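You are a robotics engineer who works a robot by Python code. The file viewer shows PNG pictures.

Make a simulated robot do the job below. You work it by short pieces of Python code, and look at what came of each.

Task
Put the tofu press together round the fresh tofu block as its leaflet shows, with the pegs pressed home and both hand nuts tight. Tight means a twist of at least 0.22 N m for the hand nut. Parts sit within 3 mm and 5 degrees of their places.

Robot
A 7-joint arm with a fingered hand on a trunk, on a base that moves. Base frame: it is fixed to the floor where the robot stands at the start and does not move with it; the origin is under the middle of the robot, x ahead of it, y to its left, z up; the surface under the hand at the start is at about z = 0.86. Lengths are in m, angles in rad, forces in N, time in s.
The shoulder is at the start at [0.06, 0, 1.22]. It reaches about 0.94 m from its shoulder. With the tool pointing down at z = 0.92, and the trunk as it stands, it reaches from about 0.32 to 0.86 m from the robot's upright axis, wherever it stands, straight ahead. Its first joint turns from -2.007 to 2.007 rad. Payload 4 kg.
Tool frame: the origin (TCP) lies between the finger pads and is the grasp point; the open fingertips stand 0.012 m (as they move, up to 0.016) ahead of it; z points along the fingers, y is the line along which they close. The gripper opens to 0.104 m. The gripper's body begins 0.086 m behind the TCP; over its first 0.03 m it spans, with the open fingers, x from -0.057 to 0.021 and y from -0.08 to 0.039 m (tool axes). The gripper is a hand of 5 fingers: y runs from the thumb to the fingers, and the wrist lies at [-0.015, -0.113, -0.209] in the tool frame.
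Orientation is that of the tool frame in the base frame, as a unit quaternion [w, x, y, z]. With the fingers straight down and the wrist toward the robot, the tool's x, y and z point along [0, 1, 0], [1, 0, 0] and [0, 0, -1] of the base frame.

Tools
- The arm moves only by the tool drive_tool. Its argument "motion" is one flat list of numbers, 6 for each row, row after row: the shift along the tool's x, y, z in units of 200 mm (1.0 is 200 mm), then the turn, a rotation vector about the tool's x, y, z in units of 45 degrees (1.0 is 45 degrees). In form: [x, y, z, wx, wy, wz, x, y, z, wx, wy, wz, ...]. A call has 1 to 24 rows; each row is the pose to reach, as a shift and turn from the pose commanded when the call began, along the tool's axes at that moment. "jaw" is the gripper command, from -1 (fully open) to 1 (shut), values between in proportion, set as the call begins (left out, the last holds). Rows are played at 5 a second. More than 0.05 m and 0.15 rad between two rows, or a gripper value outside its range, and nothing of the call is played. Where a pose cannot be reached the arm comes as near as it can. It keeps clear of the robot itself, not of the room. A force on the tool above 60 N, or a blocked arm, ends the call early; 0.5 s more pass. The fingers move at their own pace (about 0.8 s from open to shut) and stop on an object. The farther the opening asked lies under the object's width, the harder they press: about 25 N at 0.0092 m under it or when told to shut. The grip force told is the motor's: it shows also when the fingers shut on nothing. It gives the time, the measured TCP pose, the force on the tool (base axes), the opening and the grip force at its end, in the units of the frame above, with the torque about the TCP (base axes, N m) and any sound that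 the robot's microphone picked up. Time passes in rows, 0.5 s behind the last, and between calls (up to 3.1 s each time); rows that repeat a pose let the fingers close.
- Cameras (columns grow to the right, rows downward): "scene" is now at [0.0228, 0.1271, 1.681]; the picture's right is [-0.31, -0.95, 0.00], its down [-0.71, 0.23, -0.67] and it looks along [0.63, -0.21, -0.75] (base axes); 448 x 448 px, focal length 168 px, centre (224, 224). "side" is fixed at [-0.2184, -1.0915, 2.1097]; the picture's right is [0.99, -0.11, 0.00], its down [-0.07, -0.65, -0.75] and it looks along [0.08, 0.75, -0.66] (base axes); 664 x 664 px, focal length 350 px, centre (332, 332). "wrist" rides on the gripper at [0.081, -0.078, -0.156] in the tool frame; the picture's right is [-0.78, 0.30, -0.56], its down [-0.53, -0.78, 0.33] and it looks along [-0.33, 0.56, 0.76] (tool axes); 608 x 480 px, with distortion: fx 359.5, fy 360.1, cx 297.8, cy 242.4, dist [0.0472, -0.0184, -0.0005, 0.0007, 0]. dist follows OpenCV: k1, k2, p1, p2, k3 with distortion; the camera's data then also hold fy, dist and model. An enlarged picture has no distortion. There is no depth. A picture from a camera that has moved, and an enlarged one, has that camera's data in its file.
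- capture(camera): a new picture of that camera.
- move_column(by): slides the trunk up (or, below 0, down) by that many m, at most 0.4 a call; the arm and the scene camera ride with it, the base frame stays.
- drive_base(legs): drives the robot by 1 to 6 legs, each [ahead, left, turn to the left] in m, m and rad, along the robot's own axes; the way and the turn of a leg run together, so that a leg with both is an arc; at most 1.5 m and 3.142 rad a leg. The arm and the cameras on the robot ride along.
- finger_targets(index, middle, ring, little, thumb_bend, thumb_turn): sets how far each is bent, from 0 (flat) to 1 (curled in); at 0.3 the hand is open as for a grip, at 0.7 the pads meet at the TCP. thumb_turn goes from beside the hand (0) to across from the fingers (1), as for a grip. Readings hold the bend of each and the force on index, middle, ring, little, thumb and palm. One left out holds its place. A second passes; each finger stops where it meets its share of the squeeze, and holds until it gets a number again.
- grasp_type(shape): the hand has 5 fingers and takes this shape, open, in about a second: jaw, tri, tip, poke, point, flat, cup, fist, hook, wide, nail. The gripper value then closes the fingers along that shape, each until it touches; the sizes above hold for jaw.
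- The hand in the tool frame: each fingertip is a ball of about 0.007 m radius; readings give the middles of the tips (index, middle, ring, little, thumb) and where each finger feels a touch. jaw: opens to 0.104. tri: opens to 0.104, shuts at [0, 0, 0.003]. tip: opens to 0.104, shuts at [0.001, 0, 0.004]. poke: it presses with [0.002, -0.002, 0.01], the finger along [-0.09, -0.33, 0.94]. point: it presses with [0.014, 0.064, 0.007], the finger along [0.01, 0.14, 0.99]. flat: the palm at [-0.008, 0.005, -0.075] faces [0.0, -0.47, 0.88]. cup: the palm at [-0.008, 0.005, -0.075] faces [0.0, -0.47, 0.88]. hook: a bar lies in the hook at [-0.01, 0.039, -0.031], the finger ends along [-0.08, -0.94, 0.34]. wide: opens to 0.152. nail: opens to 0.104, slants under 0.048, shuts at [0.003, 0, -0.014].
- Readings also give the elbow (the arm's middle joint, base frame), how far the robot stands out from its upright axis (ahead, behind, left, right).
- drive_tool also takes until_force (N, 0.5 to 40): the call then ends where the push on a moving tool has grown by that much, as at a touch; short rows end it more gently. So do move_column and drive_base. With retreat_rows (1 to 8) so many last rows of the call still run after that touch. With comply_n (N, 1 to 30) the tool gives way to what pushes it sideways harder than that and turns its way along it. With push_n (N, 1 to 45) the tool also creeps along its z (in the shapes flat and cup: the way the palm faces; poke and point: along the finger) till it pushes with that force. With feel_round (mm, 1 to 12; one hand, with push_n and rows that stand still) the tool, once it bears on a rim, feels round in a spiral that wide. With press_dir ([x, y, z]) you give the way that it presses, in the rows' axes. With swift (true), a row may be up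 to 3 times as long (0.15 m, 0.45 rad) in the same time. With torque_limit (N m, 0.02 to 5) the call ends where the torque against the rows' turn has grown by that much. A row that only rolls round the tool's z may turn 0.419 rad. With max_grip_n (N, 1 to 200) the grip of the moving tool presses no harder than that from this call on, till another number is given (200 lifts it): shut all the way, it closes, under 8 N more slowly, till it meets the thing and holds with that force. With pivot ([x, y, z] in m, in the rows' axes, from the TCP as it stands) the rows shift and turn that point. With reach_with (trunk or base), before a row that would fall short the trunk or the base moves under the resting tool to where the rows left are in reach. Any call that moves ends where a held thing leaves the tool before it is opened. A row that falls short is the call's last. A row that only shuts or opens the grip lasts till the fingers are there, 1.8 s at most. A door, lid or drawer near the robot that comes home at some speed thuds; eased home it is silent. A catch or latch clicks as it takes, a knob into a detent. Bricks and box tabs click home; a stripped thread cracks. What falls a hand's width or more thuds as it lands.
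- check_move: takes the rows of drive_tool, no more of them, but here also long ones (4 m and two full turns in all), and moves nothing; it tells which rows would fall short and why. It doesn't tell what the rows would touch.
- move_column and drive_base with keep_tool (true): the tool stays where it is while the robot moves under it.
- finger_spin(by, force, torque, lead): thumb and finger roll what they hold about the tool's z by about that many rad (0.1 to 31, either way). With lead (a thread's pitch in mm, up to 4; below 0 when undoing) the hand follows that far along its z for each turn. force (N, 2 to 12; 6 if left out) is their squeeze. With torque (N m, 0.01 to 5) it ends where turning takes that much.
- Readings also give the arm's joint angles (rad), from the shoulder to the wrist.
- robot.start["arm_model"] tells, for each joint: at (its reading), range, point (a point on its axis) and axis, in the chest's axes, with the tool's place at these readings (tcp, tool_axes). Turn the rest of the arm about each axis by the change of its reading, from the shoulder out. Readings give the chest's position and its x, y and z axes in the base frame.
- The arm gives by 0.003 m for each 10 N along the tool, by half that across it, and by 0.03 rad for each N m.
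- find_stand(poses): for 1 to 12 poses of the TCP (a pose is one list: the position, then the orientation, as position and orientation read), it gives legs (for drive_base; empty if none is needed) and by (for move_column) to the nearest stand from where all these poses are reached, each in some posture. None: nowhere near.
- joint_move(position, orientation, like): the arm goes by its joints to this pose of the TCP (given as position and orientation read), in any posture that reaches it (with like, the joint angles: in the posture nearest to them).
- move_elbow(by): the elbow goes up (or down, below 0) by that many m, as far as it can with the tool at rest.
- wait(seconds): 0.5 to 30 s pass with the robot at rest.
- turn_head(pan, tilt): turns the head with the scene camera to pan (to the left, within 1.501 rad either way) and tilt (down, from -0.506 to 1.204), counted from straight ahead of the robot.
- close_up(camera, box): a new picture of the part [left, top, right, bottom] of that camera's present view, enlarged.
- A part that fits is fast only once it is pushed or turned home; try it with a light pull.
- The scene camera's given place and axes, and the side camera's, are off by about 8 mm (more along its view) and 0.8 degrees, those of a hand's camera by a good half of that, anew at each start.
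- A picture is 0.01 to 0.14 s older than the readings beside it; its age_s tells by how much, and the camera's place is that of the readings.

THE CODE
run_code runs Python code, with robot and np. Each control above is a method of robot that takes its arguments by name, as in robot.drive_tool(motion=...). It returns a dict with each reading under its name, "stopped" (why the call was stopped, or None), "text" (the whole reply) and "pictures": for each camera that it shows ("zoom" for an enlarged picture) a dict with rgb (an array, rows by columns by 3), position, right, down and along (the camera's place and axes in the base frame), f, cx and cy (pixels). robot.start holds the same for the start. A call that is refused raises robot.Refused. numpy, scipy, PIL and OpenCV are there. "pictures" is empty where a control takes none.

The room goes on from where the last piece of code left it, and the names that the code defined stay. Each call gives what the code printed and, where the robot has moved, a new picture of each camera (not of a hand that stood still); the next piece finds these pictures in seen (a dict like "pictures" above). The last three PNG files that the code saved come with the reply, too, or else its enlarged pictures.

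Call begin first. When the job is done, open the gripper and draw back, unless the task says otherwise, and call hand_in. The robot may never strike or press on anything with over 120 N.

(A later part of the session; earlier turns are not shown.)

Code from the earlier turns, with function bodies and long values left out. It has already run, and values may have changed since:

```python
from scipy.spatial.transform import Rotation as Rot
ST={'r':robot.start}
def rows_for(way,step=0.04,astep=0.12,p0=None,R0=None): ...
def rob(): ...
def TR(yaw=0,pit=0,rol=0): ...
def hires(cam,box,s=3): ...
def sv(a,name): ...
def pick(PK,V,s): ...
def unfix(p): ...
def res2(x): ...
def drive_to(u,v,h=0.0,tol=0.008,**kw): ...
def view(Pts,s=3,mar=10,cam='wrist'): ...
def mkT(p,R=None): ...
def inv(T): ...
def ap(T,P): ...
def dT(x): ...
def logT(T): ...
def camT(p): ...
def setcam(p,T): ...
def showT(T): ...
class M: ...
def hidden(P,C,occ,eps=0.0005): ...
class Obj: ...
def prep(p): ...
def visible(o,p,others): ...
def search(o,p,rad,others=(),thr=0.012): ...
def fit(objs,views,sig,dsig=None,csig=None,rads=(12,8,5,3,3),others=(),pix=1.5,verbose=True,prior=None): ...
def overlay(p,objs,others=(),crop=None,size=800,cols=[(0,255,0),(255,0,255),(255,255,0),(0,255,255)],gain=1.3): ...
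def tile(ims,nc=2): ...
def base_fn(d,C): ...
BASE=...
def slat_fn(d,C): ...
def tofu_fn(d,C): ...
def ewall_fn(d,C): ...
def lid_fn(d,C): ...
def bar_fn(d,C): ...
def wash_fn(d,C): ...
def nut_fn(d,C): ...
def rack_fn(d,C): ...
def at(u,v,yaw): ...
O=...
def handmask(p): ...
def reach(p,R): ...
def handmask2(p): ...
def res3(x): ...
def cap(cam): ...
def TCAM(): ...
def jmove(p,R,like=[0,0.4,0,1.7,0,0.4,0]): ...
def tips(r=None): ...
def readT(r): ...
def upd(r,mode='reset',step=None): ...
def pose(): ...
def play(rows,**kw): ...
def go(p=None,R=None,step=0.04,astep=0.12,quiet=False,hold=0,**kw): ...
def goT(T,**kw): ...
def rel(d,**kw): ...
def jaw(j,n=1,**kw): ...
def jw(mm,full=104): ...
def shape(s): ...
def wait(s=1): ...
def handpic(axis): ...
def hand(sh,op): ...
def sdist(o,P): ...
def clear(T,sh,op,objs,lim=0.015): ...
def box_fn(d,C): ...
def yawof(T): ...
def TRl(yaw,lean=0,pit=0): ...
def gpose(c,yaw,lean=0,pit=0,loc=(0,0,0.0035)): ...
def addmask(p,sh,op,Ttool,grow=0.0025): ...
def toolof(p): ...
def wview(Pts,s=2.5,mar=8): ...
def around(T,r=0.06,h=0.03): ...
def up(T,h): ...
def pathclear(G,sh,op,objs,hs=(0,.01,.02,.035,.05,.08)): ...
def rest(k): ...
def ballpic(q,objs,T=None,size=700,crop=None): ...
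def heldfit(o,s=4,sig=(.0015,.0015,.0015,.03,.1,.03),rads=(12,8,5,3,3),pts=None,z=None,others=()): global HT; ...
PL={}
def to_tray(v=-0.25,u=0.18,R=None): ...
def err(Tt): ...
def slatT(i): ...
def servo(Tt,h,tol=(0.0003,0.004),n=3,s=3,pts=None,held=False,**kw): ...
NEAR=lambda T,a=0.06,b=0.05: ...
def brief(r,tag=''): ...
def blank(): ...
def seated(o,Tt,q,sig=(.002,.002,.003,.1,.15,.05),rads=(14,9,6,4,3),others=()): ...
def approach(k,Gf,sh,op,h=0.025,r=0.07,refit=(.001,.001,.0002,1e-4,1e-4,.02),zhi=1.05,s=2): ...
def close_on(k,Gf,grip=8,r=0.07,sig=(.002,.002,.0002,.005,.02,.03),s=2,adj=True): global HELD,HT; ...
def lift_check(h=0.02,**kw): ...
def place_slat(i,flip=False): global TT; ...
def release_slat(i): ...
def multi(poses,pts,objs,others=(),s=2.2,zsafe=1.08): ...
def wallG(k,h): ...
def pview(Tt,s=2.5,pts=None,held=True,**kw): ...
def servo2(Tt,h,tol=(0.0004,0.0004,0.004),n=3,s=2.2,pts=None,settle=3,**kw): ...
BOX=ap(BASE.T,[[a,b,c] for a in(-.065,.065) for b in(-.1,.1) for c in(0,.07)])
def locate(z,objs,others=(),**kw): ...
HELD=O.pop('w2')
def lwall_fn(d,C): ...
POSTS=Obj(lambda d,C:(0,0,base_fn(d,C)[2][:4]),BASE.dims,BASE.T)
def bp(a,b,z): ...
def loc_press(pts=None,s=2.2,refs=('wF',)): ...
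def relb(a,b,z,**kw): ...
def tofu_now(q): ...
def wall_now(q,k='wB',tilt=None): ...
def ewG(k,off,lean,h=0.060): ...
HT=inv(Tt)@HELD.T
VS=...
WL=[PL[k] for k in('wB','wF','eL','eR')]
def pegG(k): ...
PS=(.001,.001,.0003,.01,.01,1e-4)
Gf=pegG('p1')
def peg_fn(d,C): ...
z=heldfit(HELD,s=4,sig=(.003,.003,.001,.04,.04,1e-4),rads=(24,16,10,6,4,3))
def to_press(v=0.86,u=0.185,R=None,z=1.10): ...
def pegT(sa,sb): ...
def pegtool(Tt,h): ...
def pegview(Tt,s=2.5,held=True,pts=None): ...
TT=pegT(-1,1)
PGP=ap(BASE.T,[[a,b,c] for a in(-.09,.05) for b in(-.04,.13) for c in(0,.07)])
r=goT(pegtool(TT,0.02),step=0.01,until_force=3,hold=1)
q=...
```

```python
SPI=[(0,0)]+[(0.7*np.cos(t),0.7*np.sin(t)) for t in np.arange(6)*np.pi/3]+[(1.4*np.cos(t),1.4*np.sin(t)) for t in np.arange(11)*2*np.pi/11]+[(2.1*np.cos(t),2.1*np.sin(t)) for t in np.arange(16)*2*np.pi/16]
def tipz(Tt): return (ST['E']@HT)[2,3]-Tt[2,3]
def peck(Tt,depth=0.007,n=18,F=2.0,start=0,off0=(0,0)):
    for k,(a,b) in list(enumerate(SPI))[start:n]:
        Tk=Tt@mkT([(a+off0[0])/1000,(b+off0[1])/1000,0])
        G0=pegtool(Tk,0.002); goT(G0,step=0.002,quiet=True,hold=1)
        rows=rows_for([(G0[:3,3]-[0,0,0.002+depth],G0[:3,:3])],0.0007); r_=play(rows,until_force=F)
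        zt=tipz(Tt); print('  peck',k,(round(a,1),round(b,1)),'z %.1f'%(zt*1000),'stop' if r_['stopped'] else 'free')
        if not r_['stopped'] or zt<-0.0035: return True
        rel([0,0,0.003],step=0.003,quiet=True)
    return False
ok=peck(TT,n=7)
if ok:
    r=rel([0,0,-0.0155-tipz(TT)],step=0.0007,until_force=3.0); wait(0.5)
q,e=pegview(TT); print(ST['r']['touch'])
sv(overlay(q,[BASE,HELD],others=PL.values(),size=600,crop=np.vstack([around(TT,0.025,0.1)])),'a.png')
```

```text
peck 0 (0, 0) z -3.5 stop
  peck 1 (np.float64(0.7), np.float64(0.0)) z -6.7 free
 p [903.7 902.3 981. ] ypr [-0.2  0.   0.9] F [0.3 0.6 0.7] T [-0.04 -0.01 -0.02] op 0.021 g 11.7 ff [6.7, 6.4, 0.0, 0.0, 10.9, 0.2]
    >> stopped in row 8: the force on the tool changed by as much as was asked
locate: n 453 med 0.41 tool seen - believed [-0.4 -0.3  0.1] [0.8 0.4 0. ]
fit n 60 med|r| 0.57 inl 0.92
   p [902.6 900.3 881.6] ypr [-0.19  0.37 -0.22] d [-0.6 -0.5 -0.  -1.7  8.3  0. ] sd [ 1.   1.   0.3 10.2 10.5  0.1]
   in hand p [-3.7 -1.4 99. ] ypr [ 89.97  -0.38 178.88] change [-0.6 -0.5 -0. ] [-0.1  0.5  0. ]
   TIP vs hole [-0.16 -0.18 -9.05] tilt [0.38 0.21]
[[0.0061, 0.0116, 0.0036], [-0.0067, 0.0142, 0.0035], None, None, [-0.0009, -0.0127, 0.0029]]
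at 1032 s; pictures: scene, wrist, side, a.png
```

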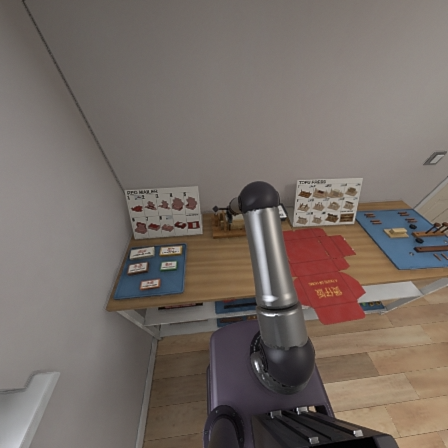

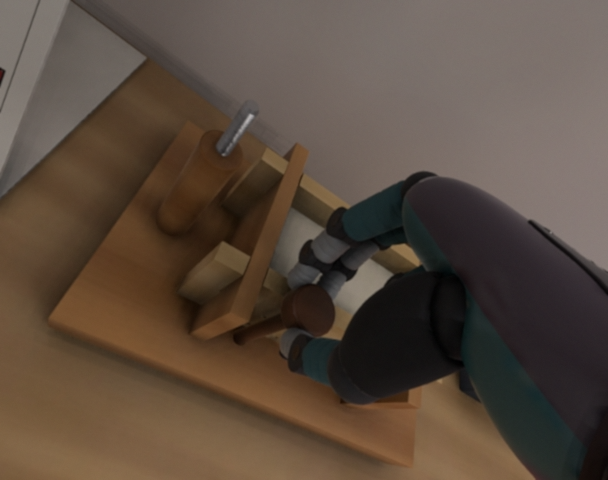

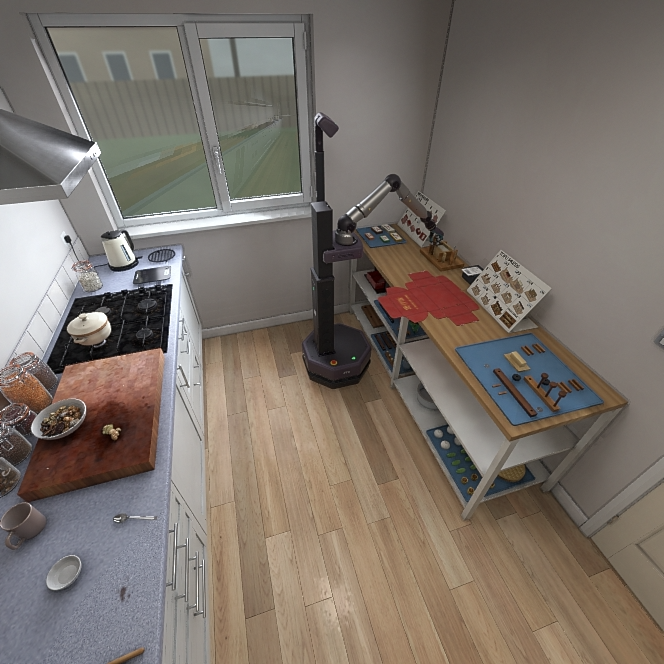

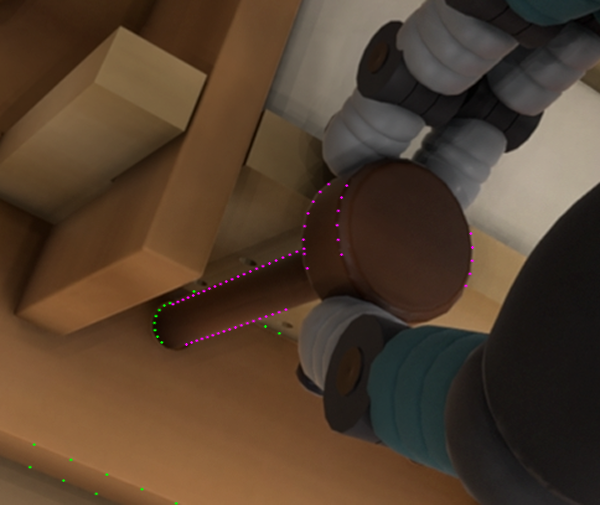

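```python
for k in range(6):
    r=rel([0,0,-0.001],step=0.0005,hold=2)
    if r['mean force'][2]>7: break
q,e=pegview(TT); print(ST['r']['touch']); blank()
```

```text
p [903.8 902.3 980.9] ypr [-0.2 -0.2  0.9] F [0.  0.2 1.2] T [0.01 0.03 0.  ] op 0.021 g 12.0 ff [6.7, 6.4, 0.1, 0.0, 11.1, 0.1]
 p [904.1 902.  980.6] ypr [-0.2 -0.2  0.9] F [-0.   0.5  3.7] T [-0.03 -0.   -0.03] op 0.021 g 12.2 ff [6.6, 6.4, 0.1, 0.0, 11.3, 0.0]
 p [904.6 902.8 978. ] ypr [-0.2 -0.2  0.9] F [0.3 0.3 2.5] T [ 0.01 -0.02  0.02] op 0.021 g 12.2 ff [6.5, 6.4, 0.0, 0.0, 11.2, 0.1]
 p [904.5 902.8 977.9] ypr [-0.2 -0.2  0.9] F [ 0.1 -0.1  2.7] T [-0.02 -0.03  0.04] op 0.021 g 12.1 ff [6.6, 6.4, 0.0, 0.1, 11.2, 0.0]
 p [904.7 902.4 977.6] ypr [-0.2 -0.2  0.9] F [-0.1  0.1  2.2] T [-0.04  0.01 -0.01] op 0.021 g 12.1 ff [6.5, 6.4, 0.0, 0.0, 11.2, 0.0]
 p [905.9 902.5 978.7] ypr [-0.2 -0.2  0.9] F [ 0.1 -0.1  3.1] T [-0.01  0.01  0.  ] op 0.021 g 12.0 ff [6.6, 6.4, 0.0, 0.0, 11.3, 0.0]
locate: n 456 med 0.43 tool seen - believed [ 0.1 -0.2  1.6] [ 0.4 -0.7 -0.1]
fit n 58 med|r| 0.55 inl 0.97
   p [902.8 900.  878. ] ypr [-0.19  0.61 -0.17] d [-0.4 -0.2 -0.   0.6  5.8 -0. ] sd [ 1.   1.   0.3 10.2 10.4  0.1]
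   in hand p [-3.9 -1.8 99. ] ypr [ 89.98  -0.72 178.92] change [-0.4 -0.2 -0. ] [ 0.   0.3 -0. ]
   TIP vs hole [  0.05  -0.46 -12.64] tilt [0.62 0.15]
[[0.0059, 0.0121, 0.0048], [-0.0073, 0.0146, 0.0035], None, None, [-0.0014, -0.0123, 0.0026]]
at 1038 s; pictures: scene, wrist, side, a.png
```

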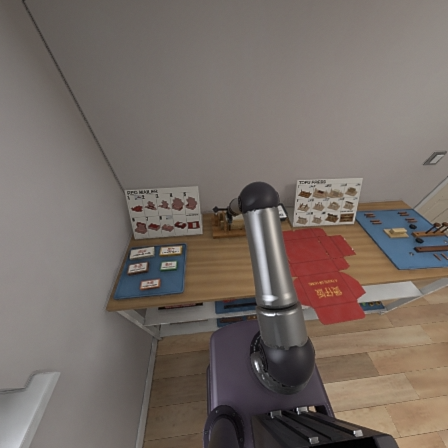

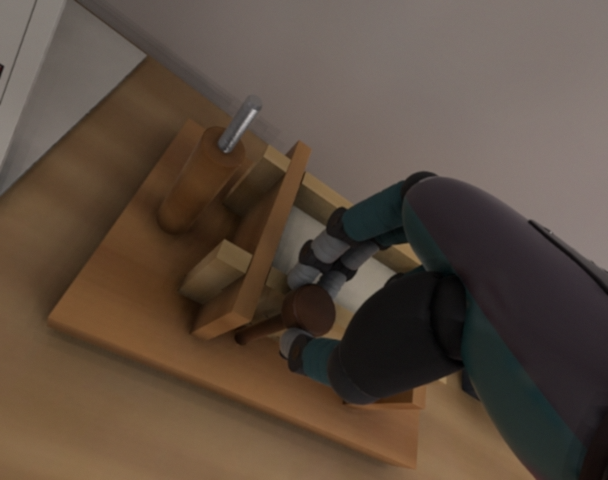

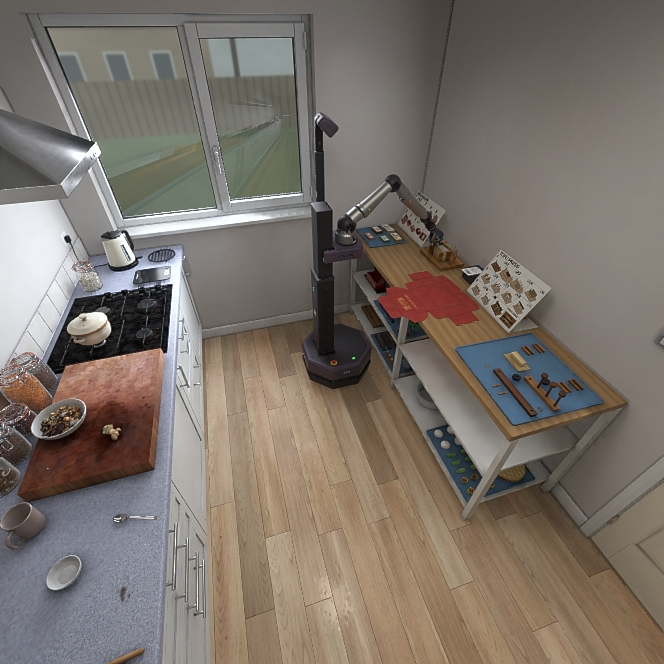

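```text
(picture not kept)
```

```python
def press_peg(Tt,z_top,Fmax=14):
    R=TR(0,0); tipo=R@np.array([0.002,-0.002,0.010])
    if ST['r']['shape']!='poke': shape('poke')
    P0=Tt[:3,3]+[0,0,z_top]-tipo
    go(P0+[0,0,0.03],R,step=0.02,quiet=True,until_force=3); go(P0+[0,0,0.006],R,step=0.006,quiet=True,until_force=3,hold=1)
    r_=go(P0-[0,0,0.016],R,step=0.001,until_force=Fmax); print('   touch',r_.get('touch'))
    r_=play([np.zeros(6)]*8,push_n=Fmax); brief(r_); zt=ST['E'][2,3]-Tt[2,3]; print('   TCP above base %.1f'%(zt*1000),r_.get('touch'),tips()[0])
    rel([0,0,0.03],step=0.005,quiet=True)
r=jaw(jw(40)); rel([0,0,0.05],step=0.005,quiet=True,until_force=3)
HELD.T=TT@mkT([0,0,-0.0126]); PL['pFL']=HELD
shape('poke'); print(tips().round(1).tolist())
press_peg(TT,0.0895)
rel([0,0,0.05],quiet=True); shape('tri'); jaw(jw(42))
def peg_meas(keys,poses):
    VS=multi(poses,np.vstack([BOX,ap(BASE.T,[[a,b,0.085] for a in(-.07,.07) for b in(-.05,.05)])]),[BASE]+WL,[o for k,o in PL.items() if k[0] not in 'we'],s=2.2)
    for k in keys:
        fit(PL[k],VS,(.001,.001,.005,.015,.015,1e-4),rads=(16,10,6,4,3),others=[BASE]+list(PL.values()),verbose=False); Tl=inv(BASE.T)@PL[k].T; print(k,'tip',(Tl[:3,3]*1000).round(1),'top',(ap(Tl,[0,0,PL[k].dims['gh']])*1000).round(1))
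    return VS
HELD.T=TT@mkT([0,0,-0.020])
VS=peg_meas(['pFL'],[([0.86,0.82,1.08],TR(0,0)),([0.78,0.88,1.0],TR(-10,-22))])
sv(tile([overlay(q,[HELD],others=[BASE]+list(PL.values()),size=500,crop=around(TT,0.035,0.09)) for q in VS]),'a.png')
```

```text
[[1.5, 4.7, 3.9], [-9.2, -2.7, -42.7], [-24.6, -5.8, -52.2], [-37.6, -8.5, -56.7], [10.9, 1.3, -38.4]]
 p [906.  899.1 987.6] ypr [ 0.3 -0.4  0.5] F [-0.9 -0.   2.3] T [-0.01 -0.01  0.  ] op 0.0 g 0.0 ff [2.5, 0.0, 0.0, 0.0, 0.0, 0.0]
    >> heard: snap | stopped in row 18: the force on the tool changed by as much as was asked
   touch [[0.005, 0.0063, 0.0107], None, None, None, None]
 p [904.9 899.  986.6] ypr [ 0.1 -0.5  0.1] F [ 1.   1.  11.4] T [ 0.07 -0.03 -0.04] op 0.0 g 0.0 ff [14.0, 0.0, 0.1, 0.0, 0.1, 0.1]
   TCP above base 96.0 [[0.0048, 0.0022, 0.0101], None, None, None, None] [ 2.  -1.   2.9]
   (off the aim by [ 0.3 -4.1  7.7 11.8 -4.6 -2.8] )
locate: n 679 med 0.59 tool seen - believed [ 0.3  0.2 -0.3] [ 1.2 -0.7 -0.3]
locate: n 530 med 0.35 tool seen - believed [ 0.5 -0.9  0.3] [-0.6  1.   0.2]
pFL tip [-55.1  36.  -19. ] top [-55.3  36.   83.1]
at 1063 s; pictures: scene, wrist, side, a.png
```

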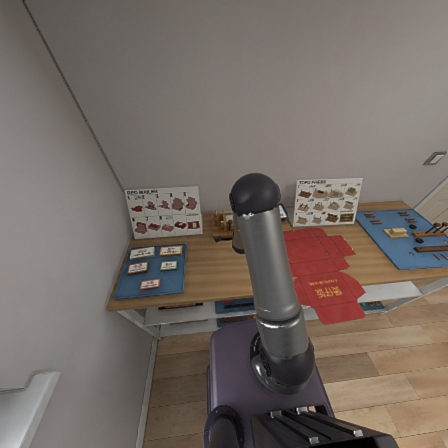

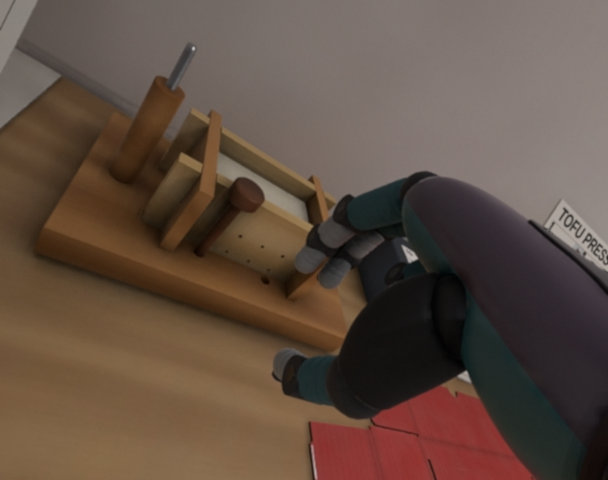

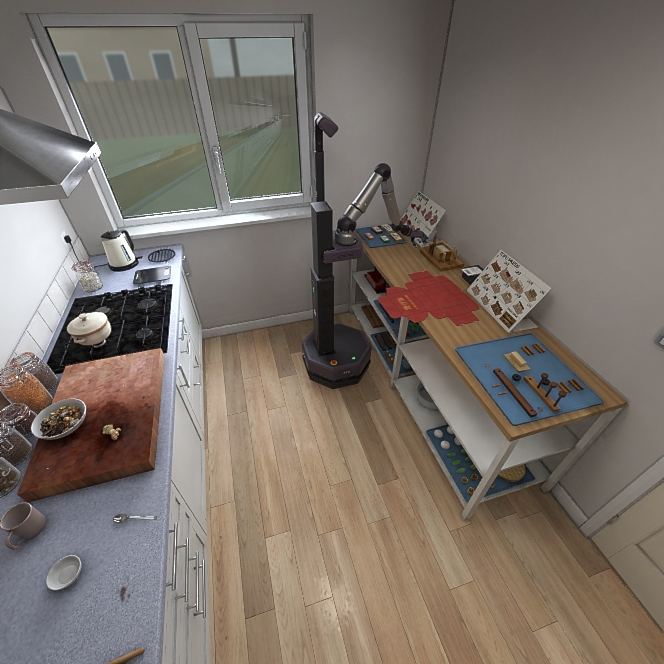

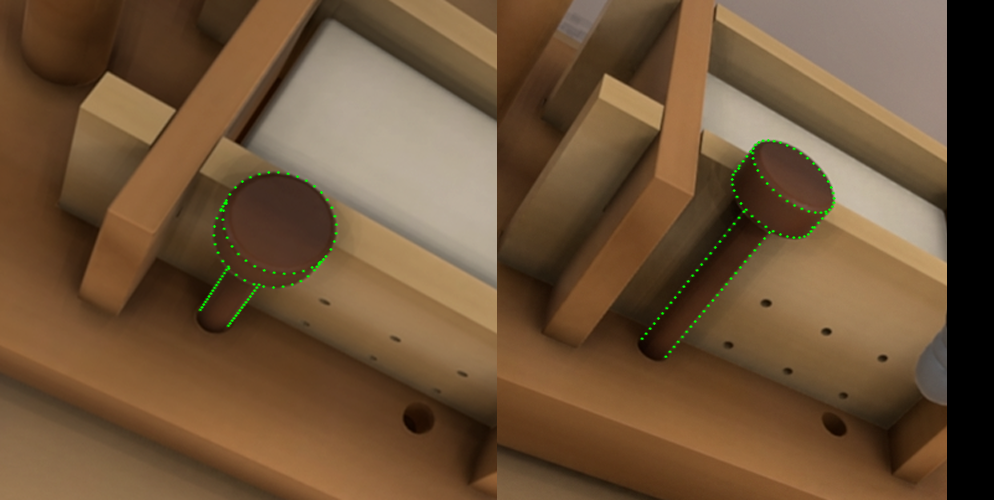

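```python
def fetch_peg(k):
    to_tray(-0.36,0.16); Gf=pegG(k)
    q=approach(k,Gf,'tri',42,h=0.03,r=0.09,refit=PS)
    q=close_on(k,Gf,grip=12,r=0.09,sig=(.0005,.0005,.0003,.03,.03,1e-4))
    r_=rel([0,0,0.035],step=0.002,until_force=5,hold=2); assert not r_['stopped']; wait(2); HELD.fn=peg_fn
    z=heldfit(HELD,s=4,sig=(.003,.003,.0004,.04,.04,1e-4),rads=(24,16,10,6,4,3)); rel([0,0,0.1],quiet=True); return z
z=fetch_peg('p2'); a1=overlay(z,HELD,size=400)
to_press(v=0.84)
TT=pegT(-1,-1); PGP=ap(BASE.T,[[a,b,c] for a in(-.09,.05) for b in(-.07,.10) for c in(0,.07)])
go(bp(-90,-36,210),TR(0,0),quiet=True); goT(pegtool(TT,0.09),quiet=True)
r=goT(pegtool(TT,0.02),step=0.01,until_force=3,hold=1); wait(1.5)
q,e=pegview(TT)
for k in range(2):
    goT(pegtool(TT,0.003),step=0.003,until_force=2.5,quiet=True); wait(1.5); q,e=pegview(TT)
    if np.hypot(*e[:2])<0.5: break
ok=peck(TT,n=7,F=2.2)
if ok: r=rel([0,0,-0.013-tipz(TT)],step=0.0007,until_force=6.0); wait(0.5)
q,e=pegview(TT)
sv(tile([a1,overlay(q,[BASE,HELD],others=PL.values(),size=500,crop=np.vstack([around(TT,0.025,0.1)]))]),'a.png')
```

```text
robot (array([ 0.1559, -0.3574,  1.2198]), np.float64(0.008643600080167957))
robot (array([ 0.1559, -0.3574,  1.2198]), np.float64(0.008643600080167957))
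clear {}
 p [ 766.  -319.3  996.4] ypr [ 0.1 -0.1 -0.2] F [ 0.4  0.4 -0.6] T [ 0.01 -0.03  0.  ] op 0.0424 g 0.1 ff [0.0, 0.0, 0.1, 0.1, 0.0, 0.0]
locate: n 629 med 0.40 tool seen - believed [ 0.6  0.7 -0.2] [0.9 0.  2.5]
fit n 88 med|r| 0.40 inl 0.94
   p [ 764.  -319.4  866.1] ypr [0.   0.03 0.01] d [-0.1  0.2 -0.   0.5 -1.9  0. ] sd [0.5 0.6 0.3 6.1 5.9 0.1]
J [-0.105, 0.705, -0.065, 1.792, 0.182, -0.003, -0.113] elbow [0.4912, -0.2537, 1.486]
 p [ 765.4 -317.8  965.6] ypr [ 0.1 -0.1 -0.2] F [-0.4  0.6  0.4] T [ 0.01 -0.    0.  ] op 0.0424 g 0.0 ff [0.0, 0.0, 0.0, 0.0, 0.0, 0.1]
locate: n 595 med 0.40 tool seen - believed [ 0.2  0.3 -0.4] [ 0.  -1.1  3. ]
 p [ 764.3 -318.5  965. ] ypr [-0.4  0.4 -0. ] F [-0.   0.2  0. ] T [-0.01 -0.04  0.  ] op 0.0213 g 8.8 ff [4.8, 2.6, 0.0, 0.0, 7.1, 0.0]
   touch [[0.0061, 0.0121, 0.0042], [-0.0049, 0.0126, 0.004], None, None, [-0.0004, -0.0145, 0.0039]]
locate: n 516 med 0.33 tool seen - believed [-0.5 -0.9 -0.3] [ 0.3  1.1 -3.8]
fit n 61 med|r| 0.51 inl 0.95
   p [ 763.7 -319.6  866.1] ypr [-0.   -1.26  0.35] d [ -0.3  -0.2  -0.    5.8 -22.5   0. ] sd [0.4 0.4 0.3 5.4 7.  0.1]
in hand p [ 0.3 -0.6 99.4] ypr [  89.74    1.37 -179.66]
 p [ 763.3 -321.1 1000.9] ypr [-0.5  0.5 -0.1] F [-0.   0.  -0.5] T [-0.01  0.04  0.  ] op 0.0194 g 11.9 ff [7.1, 4.0, 0.1, 0.1, 11.8, 0.1]
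fit n 82 med|r| 0.70 inl 0.95
   p [ 764.7 -319.8  901.1] ypr [-0.04 -1.73 -0.24] d [ 1.1  0.1  0.  -9.8 -9.3 -0. ] sd [0.2 0.2 0.4 2.8 3.5 0.1]
   in hand p [ 0.4  0.5 99.4] ypr [ 89.74   1.9  179.78] change [1.1 0.1 0. ] [-0.6 -0.5 -0. ]
robot (array([0.1563, 0.8398, 1.2193]), np.float64(-0.03184903334657463))
robot (array([0.184 , 0.8404, 1.2196]), np.float64(-0.03184903334657463))
 p [ 908.9  828.1 1012.2] ypr [-0.   1.7  0.6] F [ 0.7  0.4 -0.1] T [-0.01  0.   -0.01] op 0.0197 g 12.0 ff [8.2, 5.2, 0.1, 0.1, 11.5, 0.0]
locate: n 499 med 0.70 tool seen - believed [ 1.6 -0.4  0.9] [1.9 1.  2.3]
fit n 82 med|r| 0.52 inl 0.79
   p [907.3 826.7 912.5] ypr [ 0.41  0.11 -0.04] d [ 0.1 -1.4  0.  -4.6  2.3  0. ] sd [0.4 0.4 0.3 4.6 6.  0.1]
   in hand p [-1.   0.6 99.4] ypr [ 89.74   1.77 179.51] change [ 0.1 -1.4  0. ] [-0.3  0.1  0. ]
   TIP vs hole [ 2.26 -1.87 21.92] tilt [0.11 0.04]
locate: n 477 med 0.61 tool seen - believed [-0.5  0.2 -0.1] [1.2 2.5 0.7]
fit n 81 med|r| 0.62 inl 0.79
   p [903.5 829.  893.4] ypr [0.44 0.4  0.04] d [-0.6  0.2  0.  -0.2  4.6  0. ] sd [0.4 0.4 0.3 4.8 6.1 0.1]
   in hand p [-0.8  0.  99.4] ypr [ 89.74   1.5  179.5 ] change [-0.6  0.2  0. ] [-0.   0.3  0. ]
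   TIP vs hole [-1.54  0.5   2.79] tilt [ 0.4  -0.05]
locate: n 473 med 0.53 tool seen - believed [ 0.5 -0.5 -0.1] [0.5 2.1 0.1]
fit n 81 med|r| 0.58 inl 0.93
   p [905.2 827.9 893.6] ypr [ 0.44 -0.06 -0.12] d [-0.2 -0.1  0.  -2.4 -2.9 -0. ] sd [0.3 0.4 0.3 4.2 5.3 0.1]
   in hand p [-1.  -0.1 99.4] ypr [ 89.74   1.67 179.37] change [-0.2 -0.1  0. ] [-0.1 -0.2 -0. ]
   TIP vs hole [ 0.11 -0.62  2.97] tilt [-0.06  0.12]
  peck 0 (0, 0) z -7.0 free
 p [906.9 828.3 978.8] ypr [0.1 1.2 0.3] F [ 0.3 -1.1  3. ] T [-0.01  0.02 -0.03] op 0.0196 g 12.1 ff [8.6, 5.2, 0.0, 0.0, 12.0, 0.0]
locate: n 458 med 0.55 tool seen - believed [ 0.9 -0.3  0.7] [-0.4  1.3  0.8]
fit n 61 med|r| 0.41 inl 0.85
   p [905.6 827.9 878.6] ypr [0.47 0.1  0.11] d [-0.3  0.1 -0.   3.3  2.2 -0. ] sd [ 0.9  1.   0.3 10.7  9.8  0.1]
   in hand p [-0.9 -0.4 99.4] ypr [ 89.74   1.54 179.56] change [-0.3  0.1 -0. ] [ 0.2  0.1 -0. ]
   TIP vs hole [  0.54  -0.59 -12.03] tilt [ 0.09 -0.11]
at 1117 s; pictures: scene, wrist, side, a.png
```

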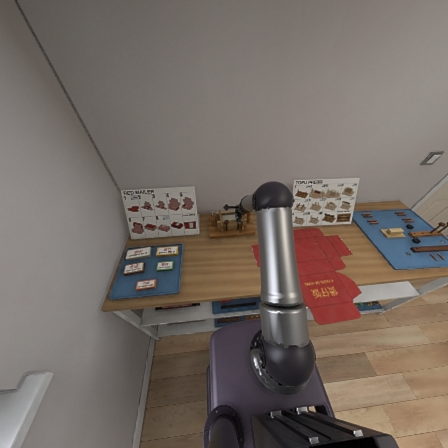

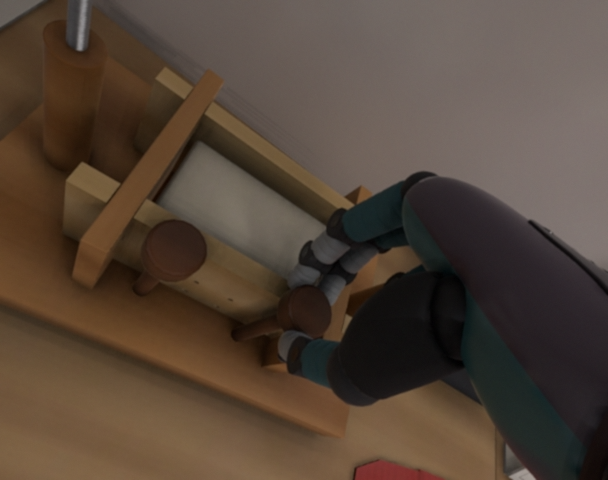

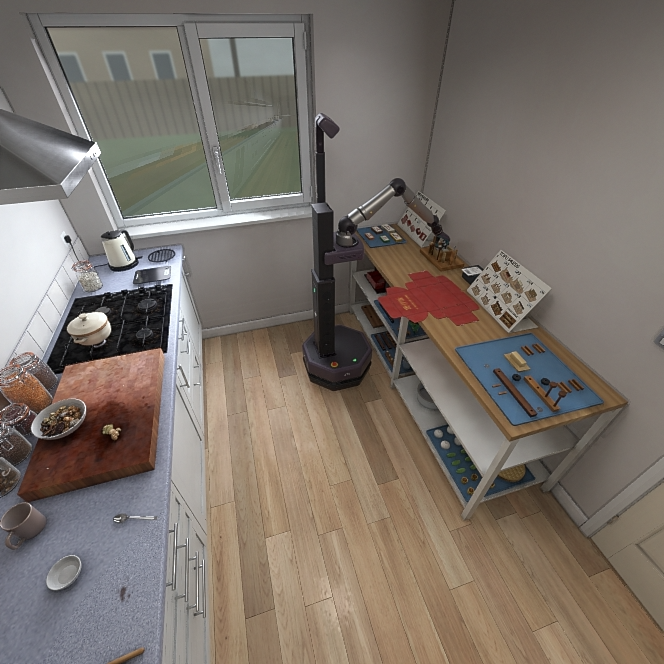

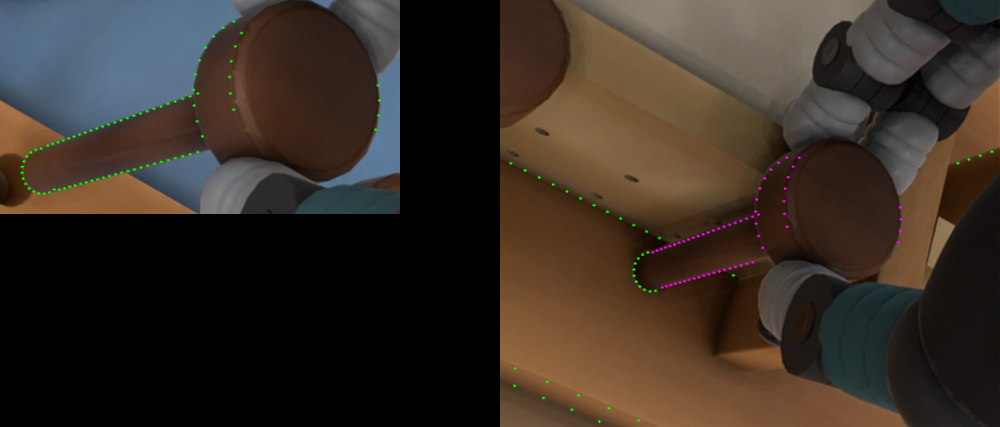

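```python
def press_peg(Tt,z_top,Fmax=14):
    R=TR(0,0); tipo=R@np.array([0.003,0.003,0.011])
    if ST['r']['shape']!='poke': shape('poke')
    P0=Tt[:3,3]+[0,0,z_top]-tipo
    go(P0+[0,0,0.03],R,step=0.02,quiet=True,until_force=3); go(P0+[0,0,0.006],R,step=0.006,quiet=True,until_force=3,hold=1)
    r_=go(P0-[0,0,0.016],R,step=0.001,until_force=Fmax)
    r_=play([np.zeros(6)]*8,push_n=Fmax); brief(r_); zt=ST['E'][2,3]-Tt[2,3]; print('   TCP above base %.1f'%(zt*1000),r_.get('touch')[0])
    rel([0,0,0.035],step=0.005,quiet=True)
def finish_peg(name):
    jaw(jw(40)); rel([0,0,0.05],step=0.005,quiet=True,until_force=3)
    HELD.T=TT@mkT([0,0,-0.019]); PL[name]=HELD; press_peg(TT,0.090); rel([0,0,0.06],quiet=True); shape('tri'); jaw(jw(42))
finish_peg('pFR')
z=fetch_peg('p3')
to_press(v=0.84,u=0.19,z=1.11)
TT=pegT(1,-1); PGP=ap(BASE.T,[[a,b,c] for a in(-.05,.09) for b in(-.07,.13) for c in(0,.07)])
go(bp(-90,-20,220),TR(0,0),quiet=True); G=pegtool(TT,0.115); assert reach(G[:3,3],G[:3,:3]); goT(G,quiet=True,step=0.02)
r=goT(pegtool(TT,0.085),step=0.01,until_force=3,hold=1); wait(1.5)
q,e=pegview(TT); a1=overlay(q,[BASE,HELD],others=PL.values(),size=600)
r=goT(pegtool(TT,0.02),step=0.005,until_force=3,hold=1); wait(1.5)
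q,e=pegview(TT)
sv(tile([a1,overlay(q,[BASE,HELD],others=PL.values(),size=600)]),'a.png')
```

```text
p [901.5 825.1 986.7] ypr [-0.2 -0.1 -0.2] F [-1.7  0.4  3.1] T [-0.03 -0.01  0.01] op 0.0 g 0.0 ff [3.1, 0.0, 0.0, 0.1, 0.0, 0.0]
    >> heard: snap | stopped in row 19: the force on the tool changed by as much as was asked
 p [898.6 825.2 981. ] ypr [-0.3 -0.5 -0. ] F [1.6 0.5 8.8] T [ 0.05  0.02 -0.01] op 0.0 g 0.0 ff [7.2, 0.0, 0.1, 0.0, 0.0, 0.0]
   TCP above base 90.4 [0.0065, -0.0064, 0.0071]
robot (array([ 0.1537, -0.3585,  1.2179]), np.float64(0.020924699528974244))
robot (array([ 0.1537, -0.3585,  1.2179]), np.float64(0.020924699528974244))
clear {}
 p [ 766.4 -370.9  994.8] ypr [-0.  -0.1 -0.2] F [ 0.8 -0.3 -0.9] T [ 0.03 -0.01 -0.01] op 0.0426 g 0.1 ff [0.0, 0.0, 0.1, 0.0, 0.0, 0.0]
locate: n 479 med 0.31 tool seen - believed [ 1.7  0.1 -0.5] [-0.3 -1.   0.9]
fit n 86 med|r| 0.44 inl 0.95
   p [ 762.2 -371.2  865.5] ypr [-0.    0.37  0.21] d [ 0.2  0.2 -0.   3.8 -2.9 -0. ] sd [0.5 0.6 0.3 6.  5.9 0.1]
J [0.113, 0.709, 0.068, 1.792, 0.176, -0.009, -0.251] elbow [0.5027, -0.3049, 1.4844]
 p [ 761.7 -372.1  967.6] ypr [-0.   0.  -0.3] F [-1.2  0.9 -0.5] T [0.02 0.01 0.  ] op 0.0426 g 0.1 ff [0.0, 0.1, 0.0, 0.0, 0.0, 0.1]
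locate: n 472 med 0.35 tool seen - believed [-0.9 -1.   0.9] [-0.5 -0.8  2. ]
 p [ 763.4 -369.8  965.7] ypr [-0.   0.  -0.3] F [-0.2 -0.   0. ] T [ 0.02 -0.    0.04] op 0.0235 g 8.7 ff [3.4, 3.9, 0.1, 0.0, 6.6, 0.0]
   touch [[0.0059, 0.0131, 0.0036], [-0.0065, 0.0133, 0.004], None, None, [0.0007, -0.0139, 0.0033]]
locate: n 385 med 0.30 tool seen - believed [ 0.   0.1 -0.6] [ 0.4 -1.   1.7]
fit n 60 med|r| 0.26 inl 0.97
   p [ 762.2 -371.1  865.4] ypr [-0.    0.21  0.09] d [ 0.   0.1 -0.  -2.2 -2.8 -0. ] sd [0.4 0.4 0.3 5.3 6.5 0.1]
in hand p [-0.1 -1.7 99. ] ypr [  90.09   -0.27 -179.91]
 p [ 762.6 -371.2 1001.1] ypr [-0.   0.  -0.3] F [ 0.1 -0.  -0.1] T [0.02 0.02 0.01] op 0.0204 g 11.6 ff [4.8, 4.9, 0.1, 0.1, 10.1, 0.0]
fit n 81 med|r| 0.71 inl 0.93
   p [ 763.8 -372.8  900.6] ypr [-0.01 -1.19 -1.17] d [  1.8  -1.7   0.  -21.3 -24.4  -0. ] sd [0.3 0.3 0.4 3.  4.3 0.1]
   in hand p [-1.8  0.  99. ] ypr [ 90.08   1.13 178.87] change [ 1.8 -1.7  0. ] [-1.2 -1.4 -0. ]
robot (array([0.1557, 0.8461, 1.2196]), np.float64(-0.11283977027423298))
robot (array([0.1905, 0.8394, 1.2184]), np.float64(0.003001225143695052))
 p [1017.4  829.2 1074.7] ypr [0.1 1.4 1.1] F [-1.1  0.2  0. ] T [ 0.02 -0.    0.04] op 0.0202 g 11.5 ff [7.0, 6.1, 0.0, 0.0, 9.9, 0.0]
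locate: n 419 med 0.58 tool seen - believed [ 0.7 -0.3  0.3] [-0.7 -0.4 -1.6]
fit n 82 med|r| 0.25 inl 0.90
   p [1014.8  831.8  975.6] ypr [-0.13  0.52  0.67] d [-0.7  1.3 -0.  12.7  7.1 -0. ] sd [0.3 0.3 0.3 4.  5.4 0.1]
   in hand p [-0.5 -0.7 99.1] ypr [ 90.09   0.72 179.6 ] change [-0.7  1.3 -0. ] [ 0.7  0.4 -0. ]
   TIP vs hole [-0.14 -0.19 85.03] tilt [ 0.5  -0.69]
 p [1015.   832.3 1009.2] ypr [-0.   0.6  0.4] F [0.2 0.2 0.3] T [-0.   -0.02 -0.01] op 0.0206 g 12.0 ff [6.0, 5.1, 0.0, 0.0, 10.1, 0.0]
locate: n 290 med 0.45 tool seen - believed [ 0.5  0.3 -1. ] [-0.7  1.9  1.3]
fit n 53 med|r| 0.21 inl 1.00
   p [1015.2  832.5  909.5] ypr [-0.04 -0.02  0.31] d [ 0.2  0.3 -0.   6.2 -1.9  0. ] sd [ 0.9  1.   0.3  9.9 10.4  0.1]
   in hand p [-0.2 -0.5 99.1] ypr [ 90.09   0.83 179.95] change [ 0.2  0.3 -0. ] [ 0.4 -0.1  0. ]
   TIP vs hole [ 0.33  0.55 18.85] tilt [-0.03 -0.31]
at 1185 s; pictures: scene, wrist, side, a.png
```

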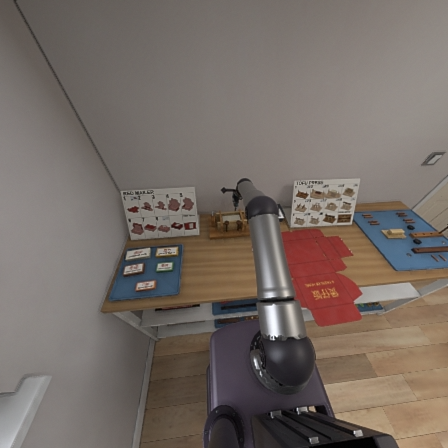

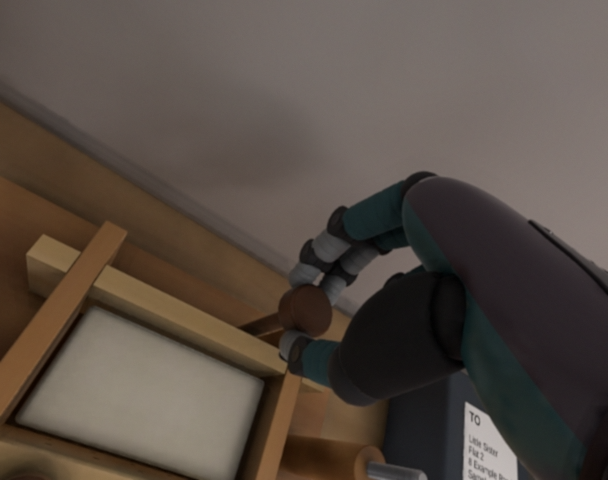

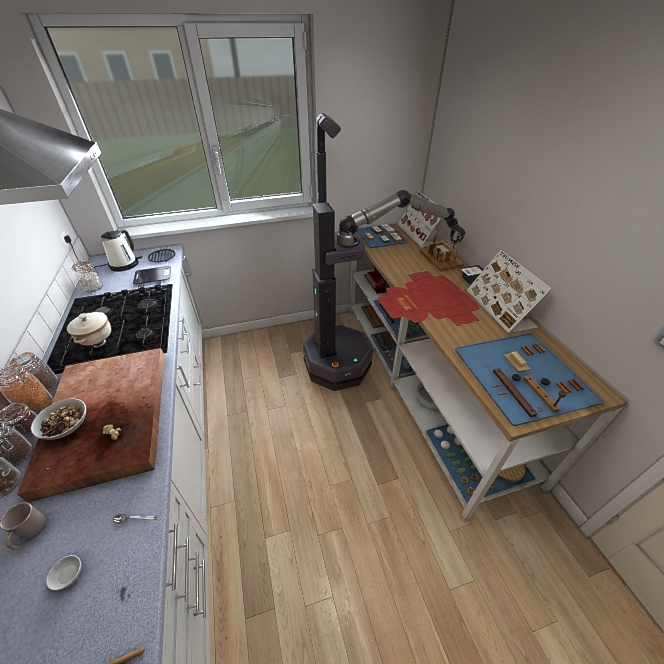

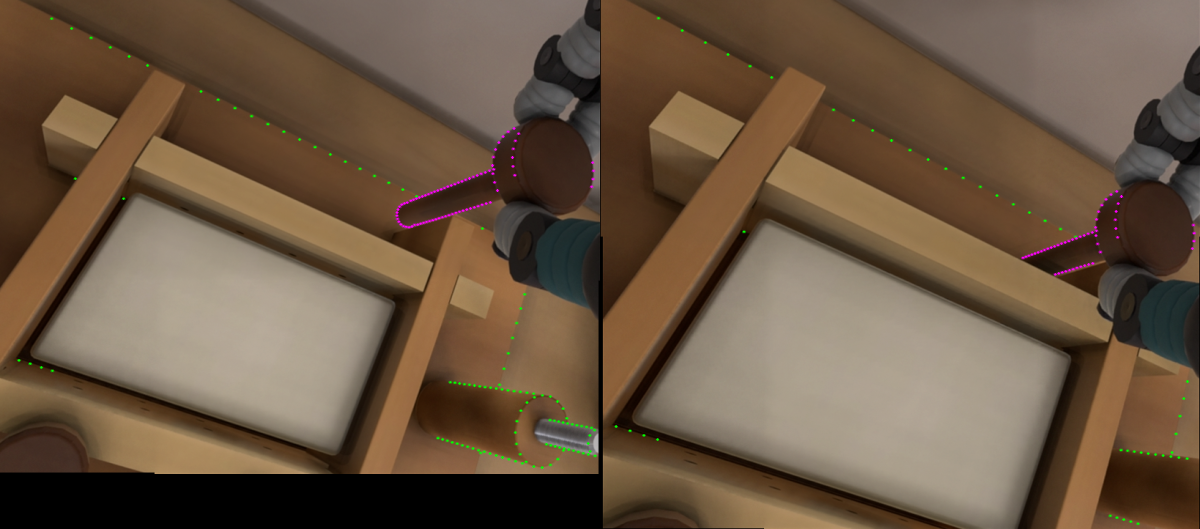

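```python
def press_peg(Tt,z_top,Fmax=16):
    R=TR(0,0); tipo=R@np.array([0.004,0.003,0.011])
    if ST['r']['shape']!='poke': shape('poke')
    P0=Tt[:3,3]+[0,0,z_top]-tipo
    go(P0+[0,0,0.03],R,step=0.02,quiet=True,until_force=3); go(P0+[0,0,0.006],R,step=0.006,quiet=True,until_force=3,hold=1)
    r_=go(P0-[0,0,0.016],R,step=0.001,until_force=Fmax); print('   TCP above base %.1f'%((ST['E'][2,3]-Tt[2,3])*1000),r_.get('touch'))
    rel([0,0,0.035],step=0.005,quiet=True)
goT(pegtool(TT,0.003),step=0.003,until_force=2.5,quiet=True); wait(1.5); q,e=pegview(TT)
ok=peck(TT,n=18,F=2.2)
if ok: r=rel([0,0,-0.013-tipz(TT)],step=0.0007,until_force=6.0); wait(0.5)
q,e=pegview(TT)
sv(overlay(q,[BASE,HELD],others=PL.values(),size=500),'a.png')
```

```text
locate: n 268 med 0.49 tool seen - believed [0.8 0.7 0.4] [ 1.   1.8 -0.4]
fit n 42 med|r| 0.24 inl 1.00
   p [1015.6  833.5  894.1] ypr [-0.07 -0.05  0.05] d [-0.   0.6 -0.  -0.9 -2.1 -0. ] sd [ 1.   1.   0.3 10.4 11.   0.1]
   in hand p [ 0.4 -0.5 99.1] ypr [ 90.09   0.95 179.9 ] change [-0.   0.6 -0. ] [-0.1 -0.1 -0. ]
   TIP vs hole [0.71 1.51 3.47] tilt [-0.05 -0.05]
  peck 0 (0, 0) z -2.9 stop
  peck 1 (np.float64(0.7), np.float64(0.0)) z -7.0 free
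 p [1017.6  832.4  978.7] ypr [ 0.1  1.3 -0. ] F [ 0.2 -0.3  1.5] T [-0.01 -0.02  0.02] op 0.0212 g 12.0 ff [6.5, 6.2, 0.0, 0.1, 10.5, 0.0]
locate: n 241 med 0.57 tool seen - believed [ 1.   0.5 -0.3] [0.5 1.1 0.9]
fit n 31 med|r| 0.44 inl 0.87
   p [1016.4  832.   877.8] ypr [0.06 0.61 0.16] d [-0.  -0.9  0.   4.   6.6 -0. ] sd [ 1.   1.1  0.3 11.9 12.1  0.1]
   in hand p [-0.5 -0.5 99.1] ypr [  90.09    0.57 -179.87] change [-0.  -0.9  0. ] [ 0.2  0.4 -0. ]
   TIP vs hole [  1.5   -0.06 -12.83] tilt [ 0.6  -0.18]
at 1200 s; pictures: scene, wrist, side, a.png
```

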